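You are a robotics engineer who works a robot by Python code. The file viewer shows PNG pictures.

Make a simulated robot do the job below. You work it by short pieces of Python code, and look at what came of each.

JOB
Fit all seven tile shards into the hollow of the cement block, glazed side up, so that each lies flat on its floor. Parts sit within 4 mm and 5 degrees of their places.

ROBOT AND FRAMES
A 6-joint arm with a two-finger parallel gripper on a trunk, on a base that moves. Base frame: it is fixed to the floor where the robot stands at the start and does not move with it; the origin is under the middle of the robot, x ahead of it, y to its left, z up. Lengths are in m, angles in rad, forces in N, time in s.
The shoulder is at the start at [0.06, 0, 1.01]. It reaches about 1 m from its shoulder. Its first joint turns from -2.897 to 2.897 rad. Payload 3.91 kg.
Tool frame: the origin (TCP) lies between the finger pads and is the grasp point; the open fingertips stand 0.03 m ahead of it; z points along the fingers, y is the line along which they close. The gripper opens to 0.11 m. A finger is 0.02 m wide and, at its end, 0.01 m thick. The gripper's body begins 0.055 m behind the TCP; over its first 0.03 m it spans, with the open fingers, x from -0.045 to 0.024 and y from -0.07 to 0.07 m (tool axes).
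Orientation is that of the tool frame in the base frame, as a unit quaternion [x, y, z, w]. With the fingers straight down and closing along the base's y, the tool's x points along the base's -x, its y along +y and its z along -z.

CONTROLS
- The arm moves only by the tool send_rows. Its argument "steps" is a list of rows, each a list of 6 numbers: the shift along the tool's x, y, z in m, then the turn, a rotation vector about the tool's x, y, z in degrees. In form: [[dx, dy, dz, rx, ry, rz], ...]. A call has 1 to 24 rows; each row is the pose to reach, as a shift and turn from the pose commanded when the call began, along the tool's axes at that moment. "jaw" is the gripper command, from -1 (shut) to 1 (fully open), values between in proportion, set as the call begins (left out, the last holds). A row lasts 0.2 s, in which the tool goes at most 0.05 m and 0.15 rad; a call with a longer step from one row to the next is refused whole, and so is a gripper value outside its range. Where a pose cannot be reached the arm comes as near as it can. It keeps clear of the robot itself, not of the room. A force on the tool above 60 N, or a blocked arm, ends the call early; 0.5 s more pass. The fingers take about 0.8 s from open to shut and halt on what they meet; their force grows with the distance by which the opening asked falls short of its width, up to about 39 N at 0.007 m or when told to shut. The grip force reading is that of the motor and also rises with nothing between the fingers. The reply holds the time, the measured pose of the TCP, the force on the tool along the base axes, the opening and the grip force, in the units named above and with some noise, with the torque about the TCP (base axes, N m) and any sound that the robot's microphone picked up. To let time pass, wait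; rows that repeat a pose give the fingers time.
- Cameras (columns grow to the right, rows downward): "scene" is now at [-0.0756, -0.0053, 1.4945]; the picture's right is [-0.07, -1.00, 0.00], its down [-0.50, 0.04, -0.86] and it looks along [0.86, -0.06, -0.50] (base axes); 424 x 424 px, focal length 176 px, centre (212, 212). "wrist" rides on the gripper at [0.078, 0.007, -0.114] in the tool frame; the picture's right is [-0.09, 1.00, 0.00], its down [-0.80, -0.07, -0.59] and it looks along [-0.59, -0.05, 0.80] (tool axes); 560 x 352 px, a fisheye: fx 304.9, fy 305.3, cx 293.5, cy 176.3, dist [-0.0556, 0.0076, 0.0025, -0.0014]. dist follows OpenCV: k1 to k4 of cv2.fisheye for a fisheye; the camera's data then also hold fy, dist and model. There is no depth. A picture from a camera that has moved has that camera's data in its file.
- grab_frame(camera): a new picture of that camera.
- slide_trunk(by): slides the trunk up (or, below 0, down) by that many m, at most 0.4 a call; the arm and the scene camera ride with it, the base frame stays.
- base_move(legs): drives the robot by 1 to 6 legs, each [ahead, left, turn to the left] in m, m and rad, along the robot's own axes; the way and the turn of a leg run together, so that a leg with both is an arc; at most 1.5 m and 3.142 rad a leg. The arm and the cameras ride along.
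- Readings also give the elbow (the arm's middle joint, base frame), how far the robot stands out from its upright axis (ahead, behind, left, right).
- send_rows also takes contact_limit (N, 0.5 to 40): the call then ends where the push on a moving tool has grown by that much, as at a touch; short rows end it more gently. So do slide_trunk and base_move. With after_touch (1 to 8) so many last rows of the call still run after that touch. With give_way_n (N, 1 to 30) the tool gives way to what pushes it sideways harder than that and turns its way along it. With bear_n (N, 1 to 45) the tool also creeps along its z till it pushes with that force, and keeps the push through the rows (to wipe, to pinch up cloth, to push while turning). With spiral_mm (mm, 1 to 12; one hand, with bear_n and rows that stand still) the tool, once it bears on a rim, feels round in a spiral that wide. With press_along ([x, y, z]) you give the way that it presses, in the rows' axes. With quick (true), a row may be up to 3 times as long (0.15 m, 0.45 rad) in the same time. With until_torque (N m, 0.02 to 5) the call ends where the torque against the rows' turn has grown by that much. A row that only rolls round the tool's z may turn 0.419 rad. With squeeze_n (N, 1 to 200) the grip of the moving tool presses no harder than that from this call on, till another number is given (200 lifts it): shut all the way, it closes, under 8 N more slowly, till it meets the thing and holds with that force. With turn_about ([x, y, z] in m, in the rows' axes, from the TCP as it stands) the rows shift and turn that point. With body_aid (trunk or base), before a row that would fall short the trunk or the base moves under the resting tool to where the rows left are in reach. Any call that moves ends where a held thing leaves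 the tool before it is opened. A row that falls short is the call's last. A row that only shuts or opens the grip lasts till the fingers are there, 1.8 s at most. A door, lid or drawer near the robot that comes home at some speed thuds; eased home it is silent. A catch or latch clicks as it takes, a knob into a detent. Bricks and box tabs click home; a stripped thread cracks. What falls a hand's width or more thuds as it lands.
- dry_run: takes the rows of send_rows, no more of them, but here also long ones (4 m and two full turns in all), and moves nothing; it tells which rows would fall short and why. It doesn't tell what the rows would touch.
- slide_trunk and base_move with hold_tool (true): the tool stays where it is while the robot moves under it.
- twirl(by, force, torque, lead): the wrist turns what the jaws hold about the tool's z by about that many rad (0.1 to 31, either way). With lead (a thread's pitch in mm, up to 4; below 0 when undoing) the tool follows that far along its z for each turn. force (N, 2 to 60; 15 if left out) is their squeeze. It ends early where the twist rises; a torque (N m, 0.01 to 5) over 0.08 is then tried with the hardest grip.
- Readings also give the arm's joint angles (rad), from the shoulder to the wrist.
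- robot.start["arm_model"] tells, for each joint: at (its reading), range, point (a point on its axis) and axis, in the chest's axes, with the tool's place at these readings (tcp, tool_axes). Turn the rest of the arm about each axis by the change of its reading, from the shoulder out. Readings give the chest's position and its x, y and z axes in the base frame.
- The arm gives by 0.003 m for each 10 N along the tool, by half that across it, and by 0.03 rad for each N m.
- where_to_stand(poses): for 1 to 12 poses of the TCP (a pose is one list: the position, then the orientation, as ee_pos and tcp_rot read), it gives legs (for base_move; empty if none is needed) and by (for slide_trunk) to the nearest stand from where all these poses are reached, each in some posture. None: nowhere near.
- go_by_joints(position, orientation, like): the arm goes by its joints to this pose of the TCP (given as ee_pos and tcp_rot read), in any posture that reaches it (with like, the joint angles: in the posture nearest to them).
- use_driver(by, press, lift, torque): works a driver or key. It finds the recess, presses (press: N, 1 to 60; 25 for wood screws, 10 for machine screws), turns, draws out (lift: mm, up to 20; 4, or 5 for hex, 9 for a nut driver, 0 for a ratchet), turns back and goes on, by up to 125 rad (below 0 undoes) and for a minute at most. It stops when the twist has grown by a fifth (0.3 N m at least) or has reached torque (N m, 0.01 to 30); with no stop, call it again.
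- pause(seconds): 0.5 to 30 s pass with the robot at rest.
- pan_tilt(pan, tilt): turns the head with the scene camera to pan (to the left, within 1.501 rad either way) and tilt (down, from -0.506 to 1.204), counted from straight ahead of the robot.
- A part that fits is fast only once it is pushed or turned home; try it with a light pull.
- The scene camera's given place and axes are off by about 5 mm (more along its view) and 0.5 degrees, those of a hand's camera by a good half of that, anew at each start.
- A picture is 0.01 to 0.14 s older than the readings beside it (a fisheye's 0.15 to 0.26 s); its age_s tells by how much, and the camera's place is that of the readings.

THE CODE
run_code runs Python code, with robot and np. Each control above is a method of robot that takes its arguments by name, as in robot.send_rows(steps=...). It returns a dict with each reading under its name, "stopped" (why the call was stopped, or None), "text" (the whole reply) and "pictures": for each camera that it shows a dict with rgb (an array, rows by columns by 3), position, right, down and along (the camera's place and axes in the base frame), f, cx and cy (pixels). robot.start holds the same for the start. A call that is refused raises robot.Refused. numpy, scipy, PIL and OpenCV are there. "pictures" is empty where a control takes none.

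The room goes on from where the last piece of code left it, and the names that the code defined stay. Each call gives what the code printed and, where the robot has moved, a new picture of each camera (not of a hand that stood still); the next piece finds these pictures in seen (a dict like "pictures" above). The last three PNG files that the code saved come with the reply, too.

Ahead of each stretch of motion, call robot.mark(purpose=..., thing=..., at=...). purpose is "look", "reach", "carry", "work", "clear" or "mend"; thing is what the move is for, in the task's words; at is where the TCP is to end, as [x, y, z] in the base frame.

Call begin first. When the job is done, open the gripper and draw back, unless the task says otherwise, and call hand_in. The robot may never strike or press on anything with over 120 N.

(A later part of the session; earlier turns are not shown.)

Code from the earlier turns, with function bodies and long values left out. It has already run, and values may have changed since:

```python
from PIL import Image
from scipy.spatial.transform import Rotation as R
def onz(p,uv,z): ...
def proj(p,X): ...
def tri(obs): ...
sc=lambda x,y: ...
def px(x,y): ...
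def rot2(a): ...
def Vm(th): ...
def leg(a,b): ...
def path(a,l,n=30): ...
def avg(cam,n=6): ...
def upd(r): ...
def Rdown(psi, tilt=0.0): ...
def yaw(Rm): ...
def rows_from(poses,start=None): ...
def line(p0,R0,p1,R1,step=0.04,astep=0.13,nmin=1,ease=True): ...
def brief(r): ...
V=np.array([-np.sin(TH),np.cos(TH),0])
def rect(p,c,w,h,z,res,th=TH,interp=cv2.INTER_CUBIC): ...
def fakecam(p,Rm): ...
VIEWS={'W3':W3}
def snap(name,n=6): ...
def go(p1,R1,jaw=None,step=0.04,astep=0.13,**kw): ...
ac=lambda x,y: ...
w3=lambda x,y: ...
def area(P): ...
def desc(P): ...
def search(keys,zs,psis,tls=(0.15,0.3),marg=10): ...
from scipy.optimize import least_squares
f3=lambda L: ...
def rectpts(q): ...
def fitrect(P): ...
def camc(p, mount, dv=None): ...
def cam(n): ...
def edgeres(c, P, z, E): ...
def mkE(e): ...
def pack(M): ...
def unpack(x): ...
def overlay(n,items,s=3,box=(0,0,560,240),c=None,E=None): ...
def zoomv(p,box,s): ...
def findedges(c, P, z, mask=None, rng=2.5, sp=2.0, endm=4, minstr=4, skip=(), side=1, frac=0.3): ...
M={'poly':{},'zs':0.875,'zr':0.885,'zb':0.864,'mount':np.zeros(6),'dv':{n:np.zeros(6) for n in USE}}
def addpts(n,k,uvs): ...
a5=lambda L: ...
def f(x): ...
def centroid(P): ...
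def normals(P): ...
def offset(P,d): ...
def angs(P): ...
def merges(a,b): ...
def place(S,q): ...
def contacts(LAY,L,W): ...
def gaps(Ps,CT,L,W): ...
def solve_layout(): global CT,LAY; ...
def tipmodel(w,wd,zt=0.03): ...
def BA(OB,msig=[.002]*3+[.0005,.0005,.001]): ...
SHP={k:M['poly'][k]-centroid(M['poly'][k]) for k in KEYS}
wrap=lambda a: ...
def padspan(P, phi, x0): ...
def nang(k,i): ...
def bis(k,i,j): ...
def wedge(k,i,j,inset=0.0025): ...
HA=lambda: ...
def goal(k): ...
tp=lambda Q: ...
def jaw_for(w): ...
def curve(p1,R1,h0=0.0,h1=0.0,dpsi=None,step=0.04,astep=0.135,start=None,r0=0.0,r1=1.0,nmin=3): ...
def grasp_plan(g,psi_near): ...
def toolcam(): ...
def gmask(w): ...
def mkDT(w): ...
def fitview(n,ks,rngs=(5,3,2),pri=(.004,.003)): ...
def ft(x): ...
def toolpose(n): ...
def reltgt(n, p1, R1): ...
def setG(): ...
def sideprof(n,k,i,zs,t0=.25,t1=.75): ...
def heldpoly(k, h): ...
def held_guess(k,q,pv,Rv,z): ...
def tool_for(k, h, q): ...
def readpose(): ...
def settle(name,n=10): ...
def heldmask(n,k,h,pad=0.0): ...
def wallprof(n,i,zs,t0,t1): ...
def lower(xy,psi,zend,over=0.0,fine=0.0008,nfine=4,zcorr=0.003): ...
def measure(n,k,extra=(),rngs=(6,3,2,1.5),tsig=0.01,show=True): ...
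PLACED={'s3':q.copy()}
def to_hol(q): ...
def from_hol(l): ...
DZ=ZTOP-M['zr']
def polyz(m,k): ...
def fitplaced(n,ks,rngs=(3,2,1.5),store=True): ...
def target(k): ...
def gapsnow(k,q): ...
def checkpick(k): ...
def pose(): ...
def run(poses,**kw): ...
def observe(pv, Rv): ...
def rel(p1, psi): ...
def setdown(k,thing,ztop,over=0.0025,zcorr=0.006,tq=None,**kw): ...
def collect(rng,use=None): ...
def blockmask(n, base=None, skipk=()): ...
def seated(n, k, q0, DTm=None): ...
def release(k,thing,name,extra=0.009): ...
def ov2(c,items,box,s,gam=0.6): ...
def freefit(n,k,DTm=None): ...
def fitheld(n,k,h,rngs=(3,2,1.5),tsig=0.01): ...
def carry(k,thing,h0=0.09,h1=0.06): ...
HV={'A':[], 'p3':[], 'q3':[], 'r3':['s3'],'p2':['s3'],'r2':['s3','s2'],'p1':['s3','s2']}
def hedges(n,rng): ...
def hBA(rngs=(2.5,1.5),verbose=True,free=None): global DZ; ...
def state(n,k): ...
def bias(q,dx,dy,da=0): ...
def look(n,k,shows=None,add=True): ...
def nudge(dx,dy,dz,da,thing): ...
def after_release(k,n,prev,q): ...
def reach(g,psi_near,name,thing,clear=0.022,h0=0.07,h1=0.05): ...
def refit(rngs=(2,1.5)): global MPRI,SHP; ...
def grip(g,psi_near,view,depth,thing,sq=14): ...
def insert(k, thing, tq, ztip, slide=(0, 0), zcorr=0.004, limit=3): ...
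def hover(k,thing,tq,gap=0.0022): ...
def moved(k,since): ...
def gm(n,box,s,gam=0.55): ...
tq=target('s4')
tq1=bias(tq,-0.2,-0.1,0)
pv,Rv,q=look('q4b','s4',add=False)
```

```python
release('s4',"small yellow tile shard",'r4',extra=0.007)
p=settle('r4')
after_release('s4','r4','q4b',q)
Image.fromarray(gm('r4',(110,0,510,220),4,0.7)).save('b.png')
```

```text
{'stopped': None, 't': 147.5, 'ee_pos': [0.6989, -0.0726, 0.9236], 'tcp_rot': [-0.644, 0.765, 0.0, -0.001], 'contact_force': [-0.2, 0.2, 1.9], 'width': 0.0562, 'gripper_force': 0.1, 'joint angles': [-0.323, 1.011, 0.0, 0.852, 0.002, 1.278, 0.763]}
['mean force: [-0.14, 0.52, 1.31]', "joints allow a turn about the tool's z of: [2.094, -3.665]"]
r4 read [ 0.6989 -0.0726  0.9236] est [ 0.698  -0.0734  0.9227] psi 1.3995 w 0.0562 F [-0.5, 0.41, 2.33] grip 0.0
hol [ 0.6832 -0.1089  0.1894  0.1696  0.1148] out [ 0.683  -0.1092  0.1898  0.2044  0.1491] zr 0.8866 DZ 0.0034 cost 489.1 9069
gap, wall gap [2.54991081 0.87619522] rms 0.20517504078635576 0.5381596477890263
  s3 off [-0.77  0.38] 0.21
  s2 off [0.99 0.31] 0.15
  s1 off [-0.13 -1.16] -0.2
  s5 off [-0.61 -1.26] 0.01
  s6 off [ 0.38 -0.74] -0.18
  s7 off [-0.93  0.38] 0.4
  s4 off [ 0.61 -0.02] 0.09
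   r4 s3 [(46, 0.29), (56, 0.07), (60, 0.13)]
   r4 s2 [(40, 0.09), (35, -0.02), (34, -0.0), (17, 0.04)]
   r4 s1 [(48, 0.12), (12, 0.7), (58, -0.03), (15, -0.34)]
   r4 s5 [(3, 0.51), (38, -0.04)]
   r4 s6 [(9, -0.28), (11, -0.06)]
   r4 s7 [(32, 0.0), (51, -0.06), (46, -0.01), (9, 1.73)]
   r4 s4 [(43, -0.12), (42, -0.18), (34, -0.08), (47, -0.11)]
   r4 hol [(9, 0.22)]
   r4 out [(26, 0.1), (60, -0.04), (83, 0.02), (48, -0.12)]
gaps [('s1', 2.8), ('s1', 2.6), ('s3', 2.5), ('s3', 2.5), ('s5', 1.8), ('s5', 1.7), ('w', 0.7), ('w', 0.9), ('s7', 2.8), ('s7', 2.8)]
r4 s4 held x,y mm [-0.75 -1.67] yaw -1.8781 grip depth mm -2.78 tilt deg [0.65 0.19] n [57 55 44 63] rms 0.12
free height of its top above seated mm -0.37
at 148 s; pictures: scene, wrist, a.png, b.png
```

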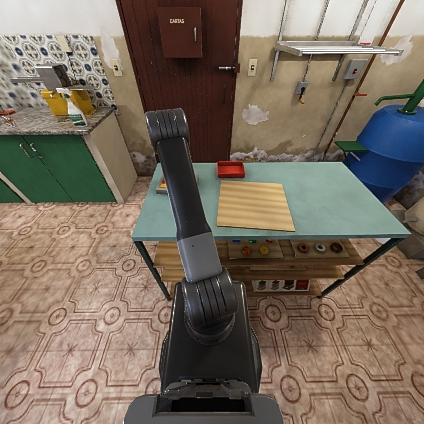

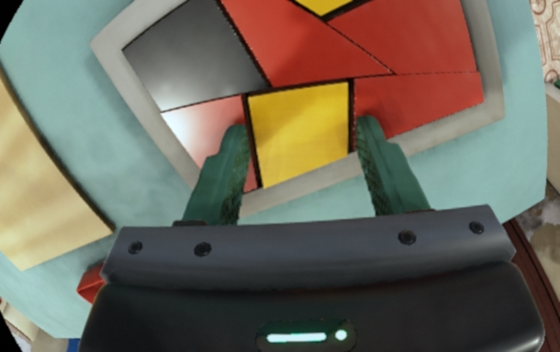

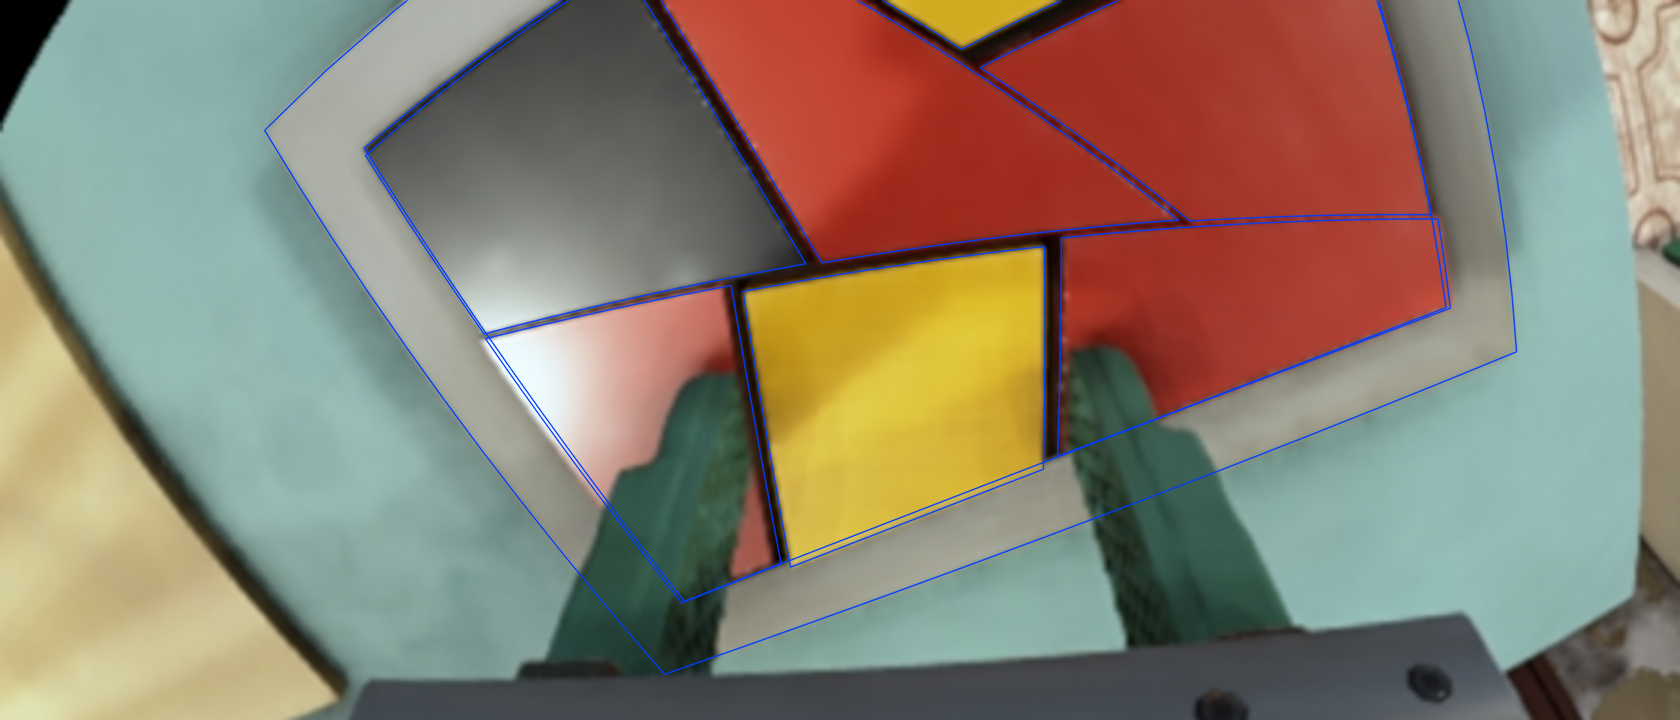

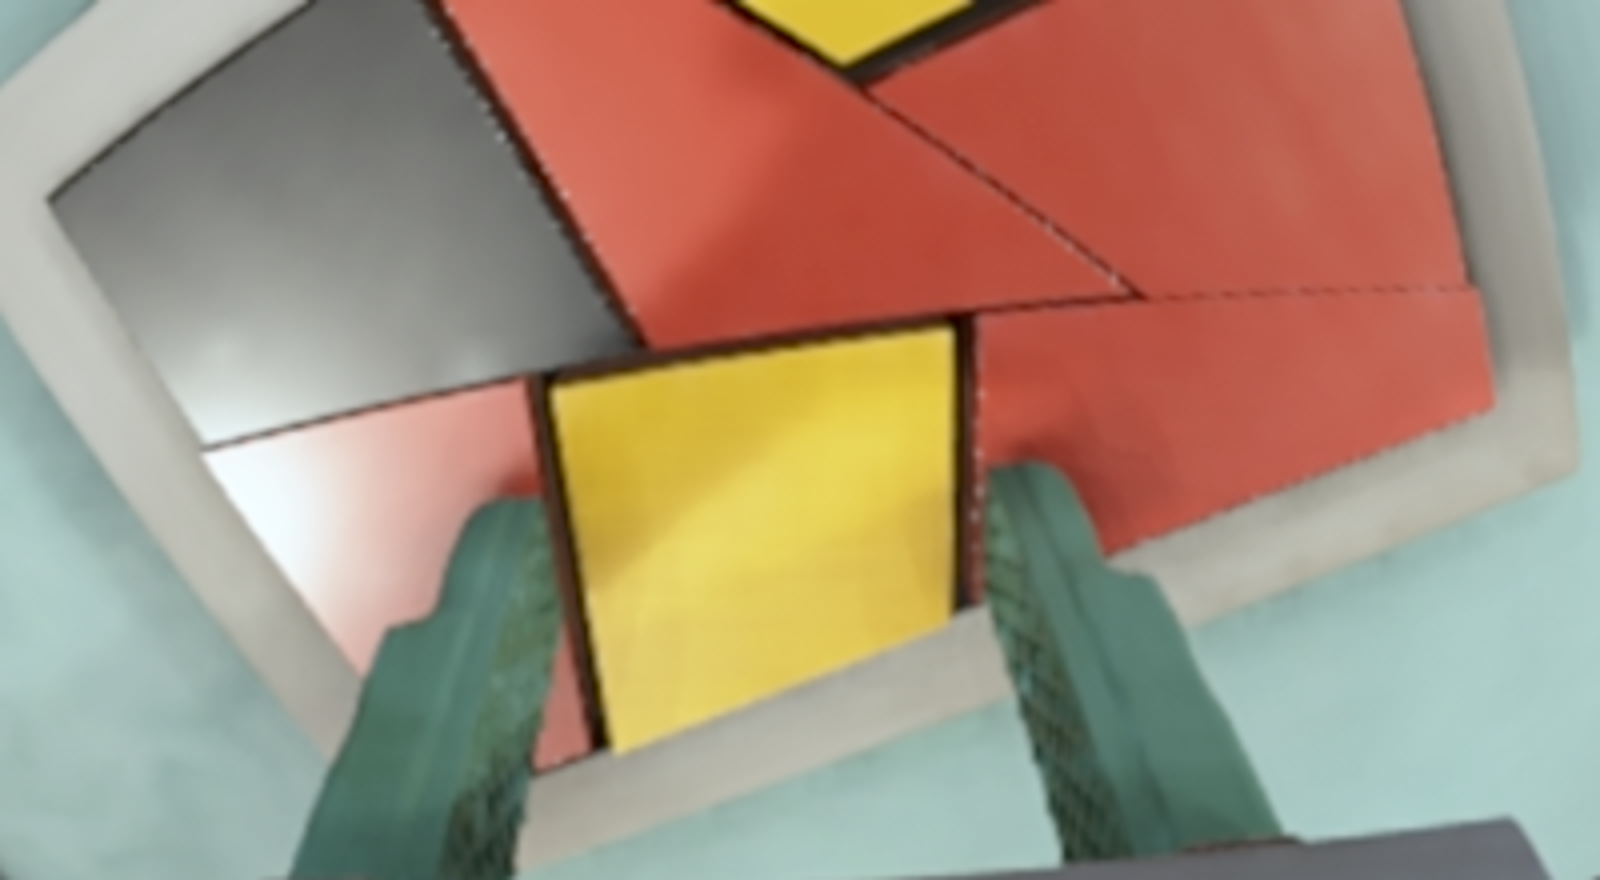

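```python
pc,Rc=pose()
Rf=Rdown(1.72,0.15);pf=np.r_[M['hol'][:2],1.015]+0.012*V
print(proj(camc(fakecam(pf,Rf),M['mount']),np.c_[rectpts(M['hol']),np.full(4,M['zr'])]).round())
robot.mark(purpose="clear",thing="small yellow tile shard",at=[float(v) for v in pf])
run([(pc+[0,0,d],Rc) for d in (0.004,0.012,0.022)])
run(curve(pf,Rf,h0=0.04,step=0.03),jaw=1)
p=settle('F',16)
Image.fromarray(gm('F',(130,0,460,200),5,0.8)).save('b.png')
```

```text
[[392.  12.]
 [188.  37.]
 [214. 159.]
 [398. 140.]]
{'stopped': None, 't': 149.0, 'ee_pos': [0.699, -0.0728, 0.9461], 'tcp_rot': [-0.644, 0.765, 0.001, -0.002], 'contact_force': [-0.6, -0.1, 0.0], 'width': 0.0562, 'gripper_force': 0.3, 'joint angles': [-0.321, 0.984, 0.0, 0.834, 0.003, 1.323, 0.763]}
["joints allow a turn about the tool's z of: [2.094, -3.665]"]
{'stopped': None, 't': 150.7, 'ee_pos': [0.6824, -0.0955, 1.0146], 'tcp_rot': [0.756, -0.65, 0.058, 0.051], 'contact_force': [-0.4, -0.7, -0.3], 'width': 0.11, 'gripper_force': 0.1, 'joint angles': [-0.344, 0.976, 0.0, 0.648, 0.07, 1.653, 0.466]}
["joints allow a turn about the tool's z of: [2.443, -3.316]"]
F read [ 0.6827 -0.0956  1.015 ] est [ 0.68   -0.0973  1.015 ] psi 1.7186 w 0.11 F [-0.02, 0.31, -0.13] grip 0.1
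at 151 s; pictures: scene, wrist, b.png
```

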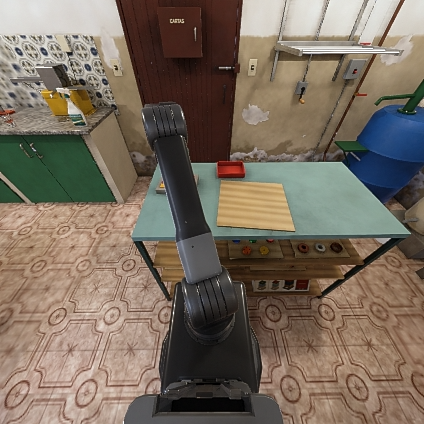

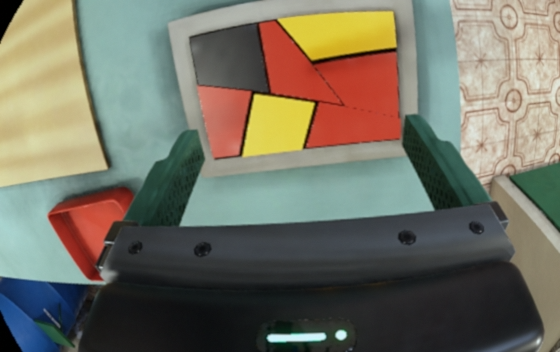

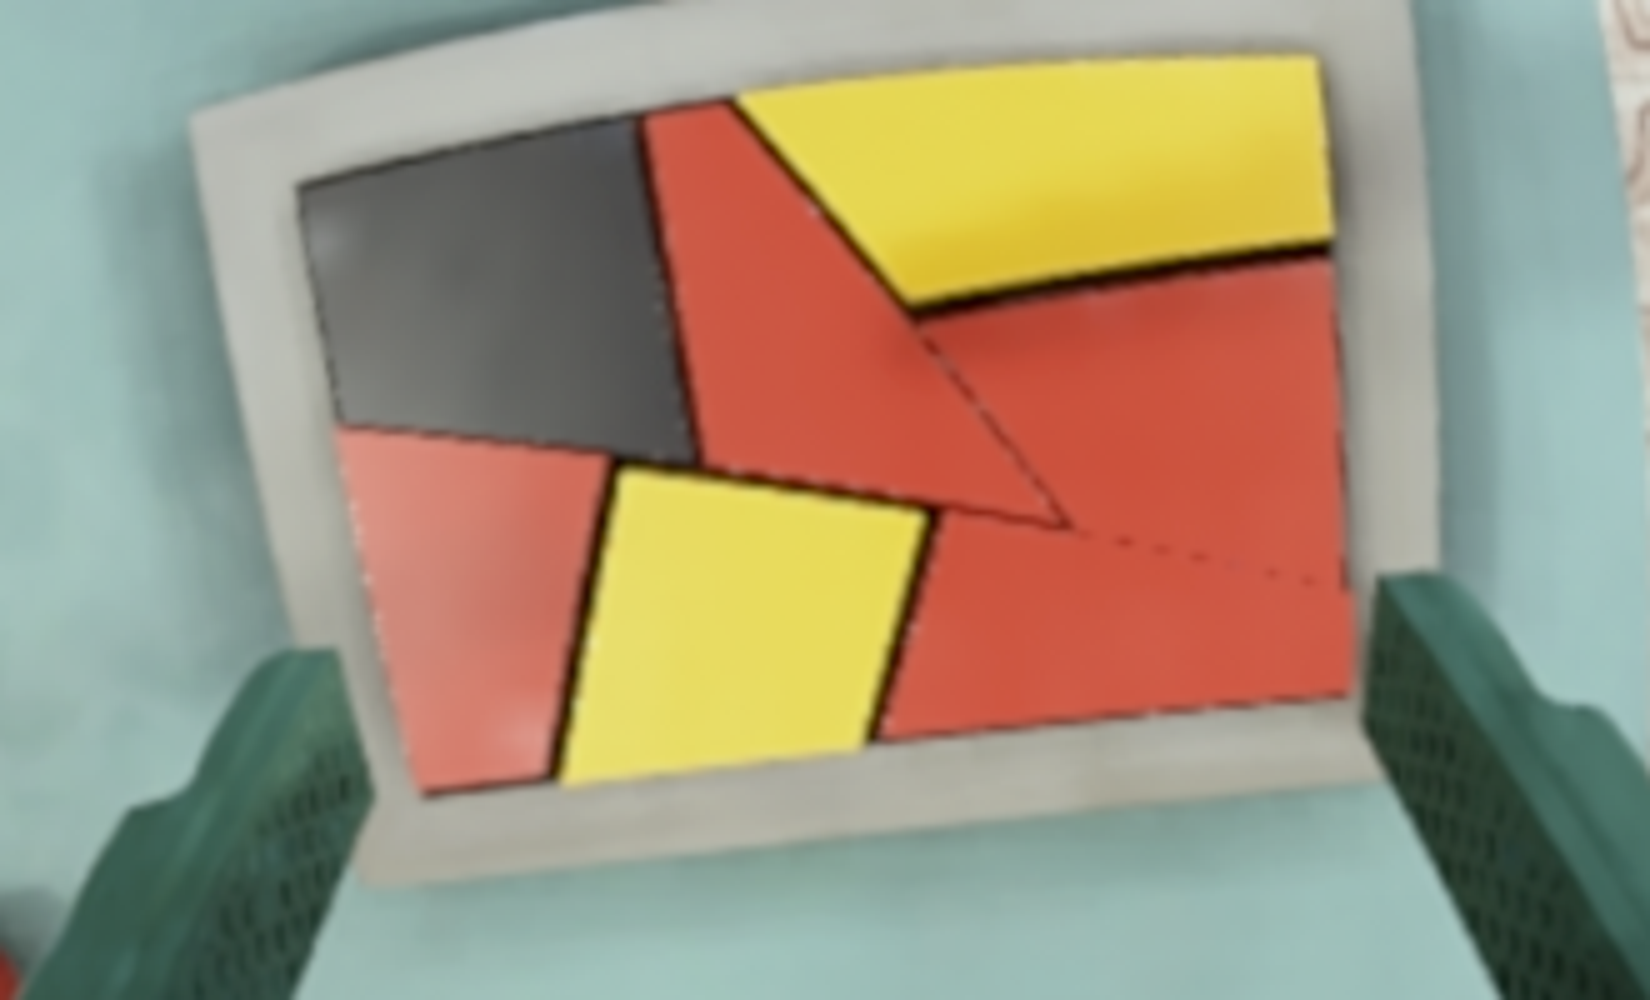

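```python
n='F';M['dv'][n]=np.zeros(6);HV[n]=[k for k in PLACED if k!='s5']
for rng in(6,4,2.5,1.5):
    ob=hedges(n,rng)
    def f(x):
        c=camc(VIEWS[n],M['mount'],x)
        q=np.concatenate([edgeres(c,*polyz(M,j if j in('hol','out') else 'P'+j),E) for _,j,E in ob])/0.8
        return np.r_[np.sign(q)*np.sqrt(np.log1p(q*q*4)/4),x/([.003]*3+[.002]*3)]
    M['dv'][n]=least_squares(f,M['dv'][n],x_scale=1e-3).x
print(M['dv'][n].round(4))
moved('s5','F');HV[n]=list(PLACED);PLACED['s5'][0]-=0.001
hBA((2.5,1.5),verbose=0)
VS={'s1':['r1','p5','r5','p4','r4','F'],'s2':['r6','p7','r7','p4','r4','F'],'s3':['r3','p1','r5','r7','r4','F'],'s4':['r4','F'],'s5':['F'],'s6':['r6','p7','r7','r4','F'],'s7':['r7','p4','r4','F']}
for k,vs in VS.items():
    q0=from_hol(PLACED[k]);z0=M['zr']+DZ
    def P3(x): return R.from_rotvec([x[4],x[5],0]).apply(np.c_[SHP[k]@rot2(x[2]).T,np.zeros(4)])+[x[0],x[1],x[3]]
    x=np.r_[q0,z0,0,0]
    Es=[(cam(v),findedges(cam(v),P3(x),None,mask=VIEWS[v]['DT']+1,rng=1.5,sp=1.5,frac=.5)) for v in vs];Es=[(c,mkE(e)) for c,e in Es if len(e)>3]
    x=least_squares(lambda x:np.concatenate([edgeres(c,P3(x),None,E) for c,E in Es]),x,x_scale=[1e-3,1e-3,.02,1e-3,.02,.02],loss='cauchy',f_scale=.4).x
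    print(k,'height vs common top mm',round((x[3]-z0)*1000,2),'tilt deg',np.degrees(x[4:]).round(2))
Image.fromarray(rect(cam('F'),M['hol'][:2],0.23,0.17,M['zr']+DZ,0.0002,th=M['hol'][2])).save('a.png')
Image.fromarray(overlay('F',[polyz(M,j) for j in ['out']+['P'+j for j in PLACED]],s=5,box=(130,0,460,200))).save('b.png')
```

```text
[ 0.0002  0.0023  0.0009 -0.0002  0.0004  0.0003]
hol [ 0.6831 -0.109   0.1891  0.1695  0.1147] out [ 0.683  -0.1094  0.1894  0.2042  0.149 ] zr 0.8868 DZ 0.0034 cost 556.2 9808
gap, wall gap [2.54692365 0.84431627] rms 0.205348834507052 0.5382639885574552
  s3 off [-0.75  0.38] 0.2
  s2 off [1.02 0.28] 0.11
  s1 off [-0.12 -1.19] -0.19
  s5 off [ 0.46 -1.63] 0.02
  s6 off [ 0.4 -0.7] -0.19
  s7 off [-0.86  0.36] 0.45
  s4 off [ 0.61 -0.06] 0.09
s1 height vs common top mm -0.0 tilt deg [0.67 0.09]
s2 height vs common top mm 0.09 tilt deg [-0.67 -0.29]
s3 height vs common top mm 0.07 tilt deg [-0.15  0.39]
s4 height vs common top mm -0.23 tilt deg [-0.37 -0.47]
s5 height vs common top mm -1.94 tilt deg [-1.1  -4.28]
s6 height vs common top mm -0.09 tilt deg [0.47 0.06]
s7 height vs common top mm 1.49 tilt deg [0.4  0.95]
at 151 s; pictures: a.png, b.png
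```

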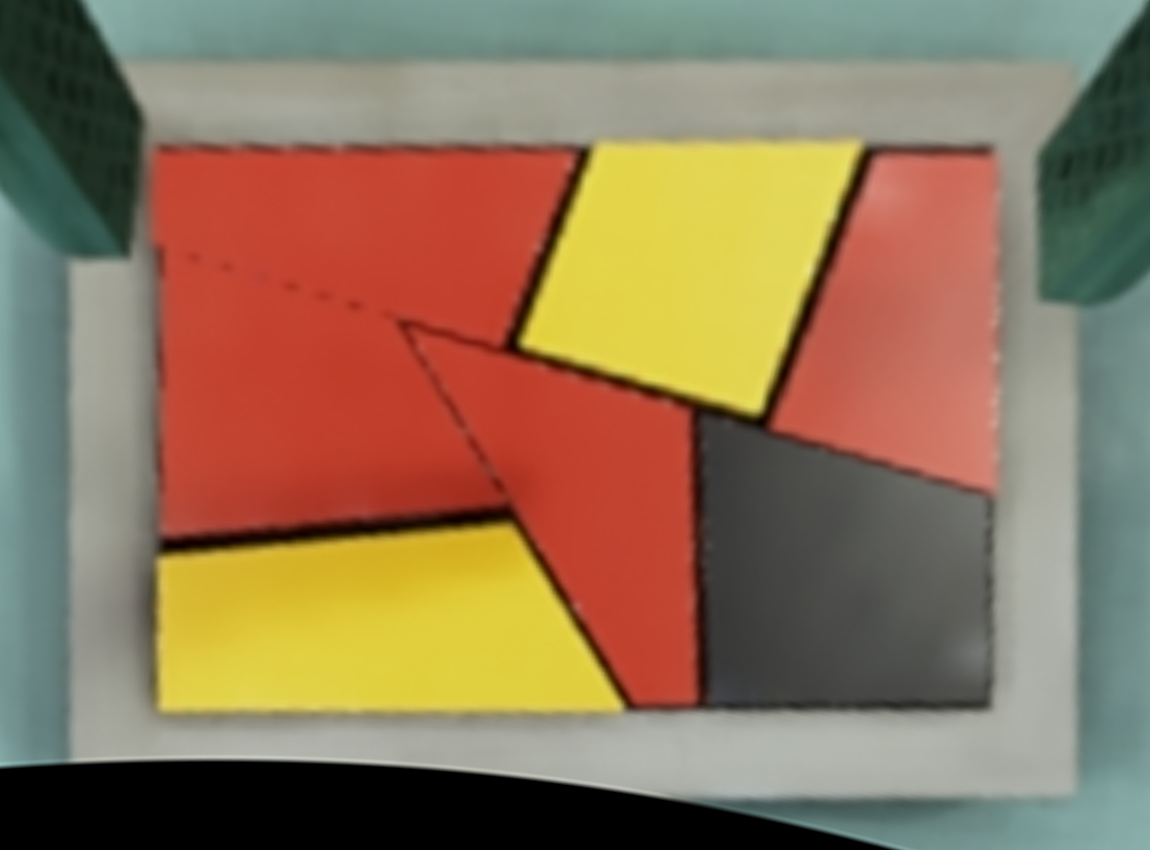

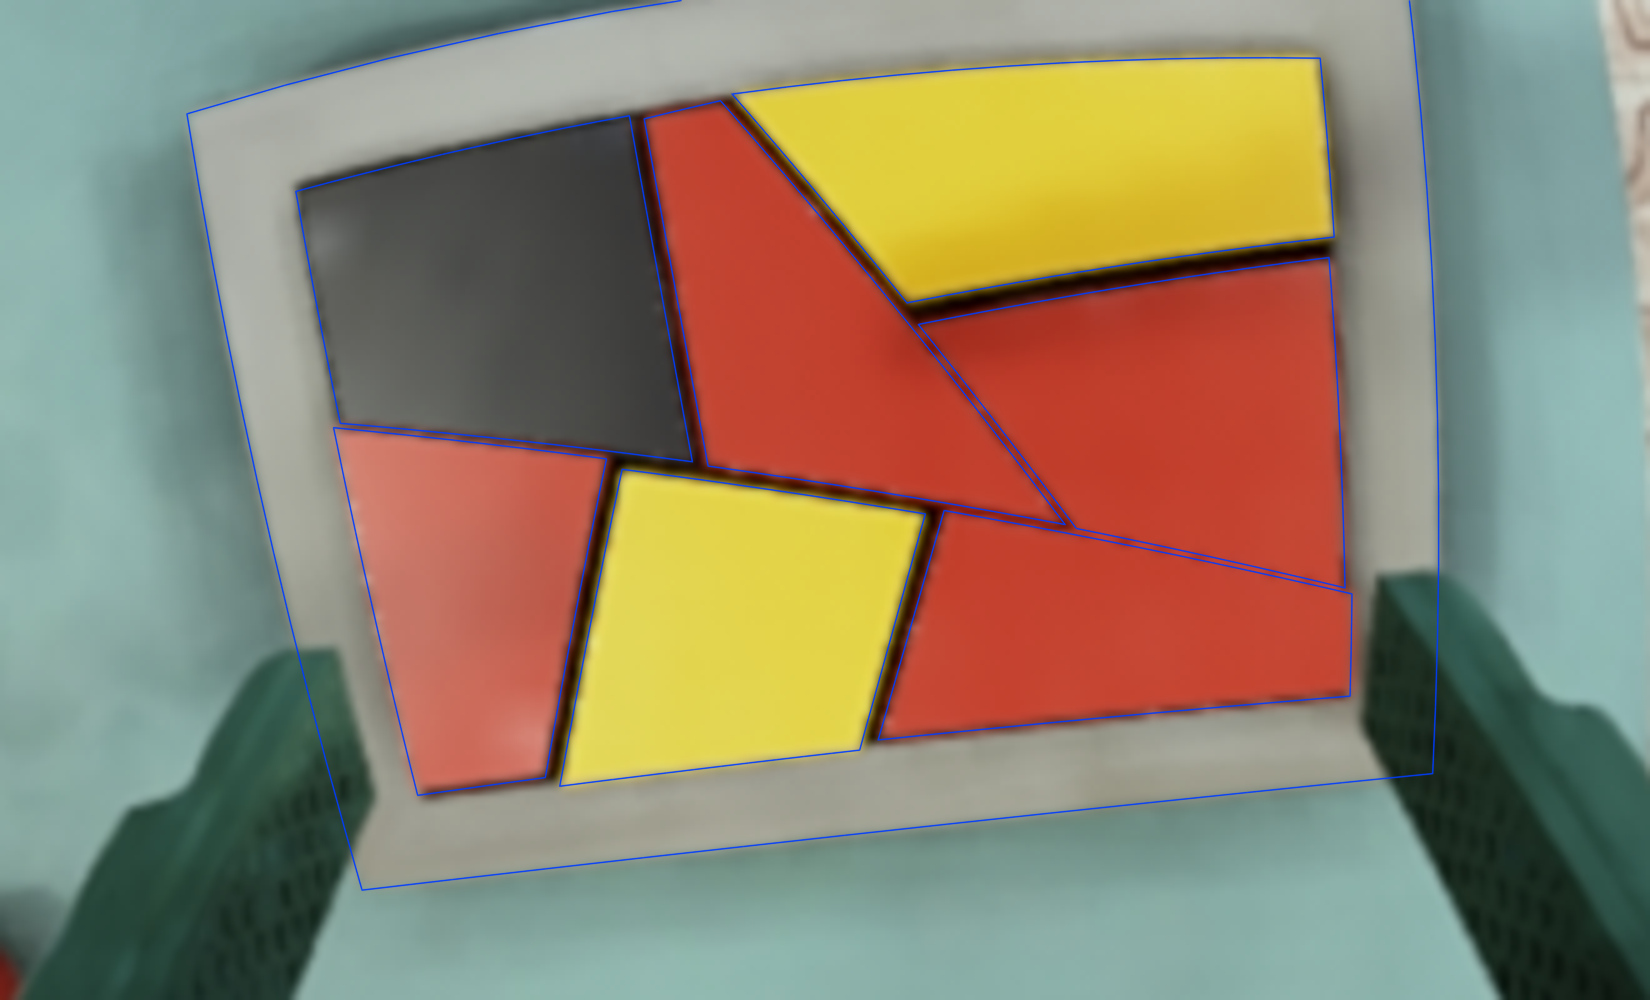

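```python
def edgeoff(v,k,l,z):
    c=cam(v);P=place(SHP[k],from_hol(l));e=findedges(c,P,z,mask=VIEWS[v]['DT']-1,rng=2,sp=1.5,frac=.5);out=[]
    X=onz(c,e[:,1:3],z)[:,:2] if len(e) else None
    for i in range(4):
        m=e[:,0]==i
        if m.sum()<6: out.append(None);continue
        nn=normals(P)[i];slope=((X[m].mean(0)-c['position'][:2])@nn)/(c['position'][2]-z)
        out.append((round(float(np.median((X[m]-P[i])@nn))*1000,2),round(float(slope),2)))
    return out
z=M['zr']+DZ
print('outward offset mm, and its gain per mm of extra height')
for v in('r7','p4','r4','F'): print('s7',v,edgeoff(v,'s7',PLACED['s7'],z))
for v in('r5','p4','r4','F'): print('s5',v,edgeoff(v,'s5',PLACED['s5'],z))
ims=[rect(cam(v),M['hol'][:2]+rot2(M['hol'][2])@[0.05,0],0.10,0.14,z,0.0002,th=M['hol'][2]) for v in('r7','r4','F')]
Image.fromarray((255*(np.hstack(ims)/255.)**0.6).astype(np.uint8)).save('a.png')
```

```text
outward offset mm, and its gain per mm of extra height
s7 r7 [(0.51, 0.22), (0.56, 0.7), (0.53, 0.18), (-0.02, -0.36)]
s7 p4 [(-0.03, 0.61), (-0.01, 0.32), (0.06, -0.24), (1.04, 0.13)]
s7 r4 [(-0.09, 0.65), (-0.04, 0.34), (0.01, -0.24), (1.0, 0.14)]
s7 F [(0.65, 0.36), (1.09, 0.23), None, (1.11, 0.05)]
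s5 r5 [(-0.29, 0.25), (0.34, 0.75), (0.95, 0.2), (-0.14, -0.31)]
s5 p4 [(-1.13, 0.61), None, None, (-0.27, -0.33)]
s5 r4 [(0.16, 0.66), None, (-0.47, -0.22), (-0.07, -0.36)]
s5 F [(0.1, 0.37), (-0.94, 0.41), (0.04, -0.1), (-0.05, -0.23)]
at 151 s; pictures: a.png
```

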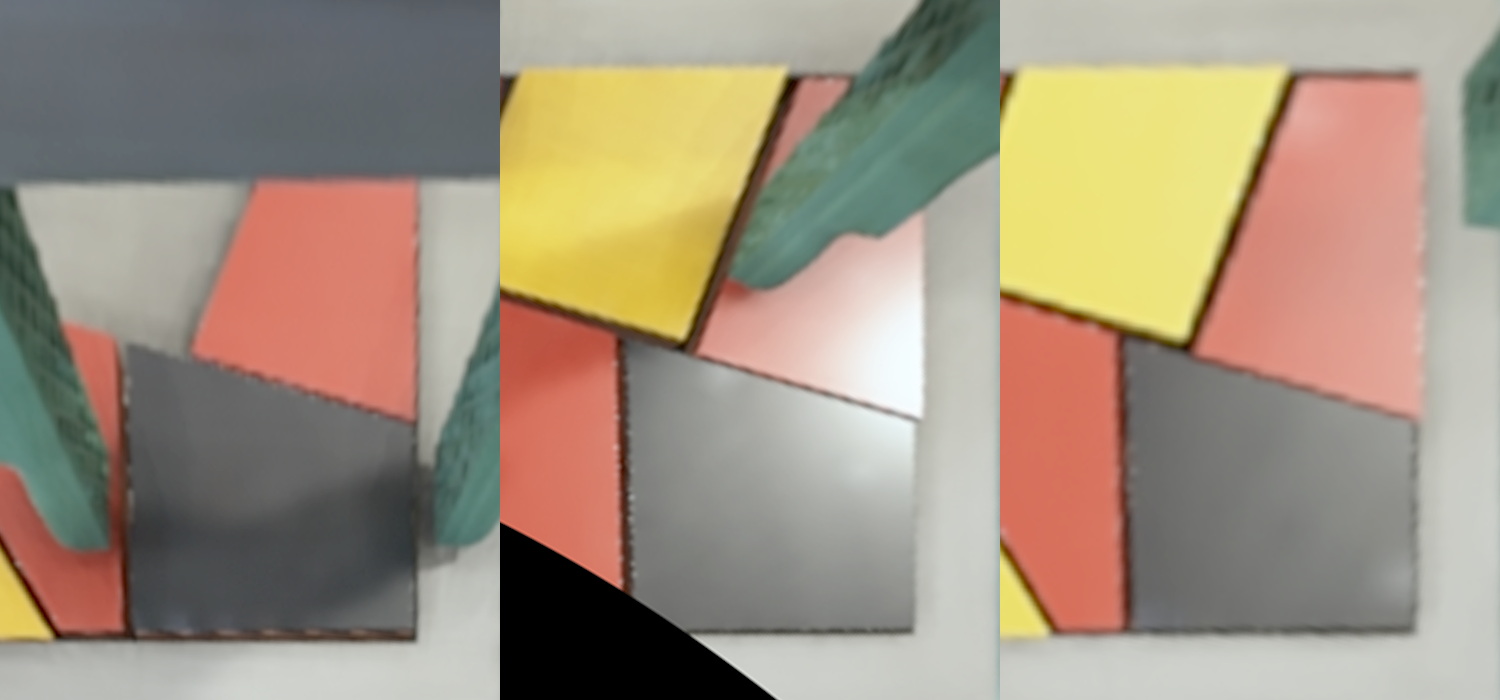

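Request:
hand_in()

```text
Handed in.
```

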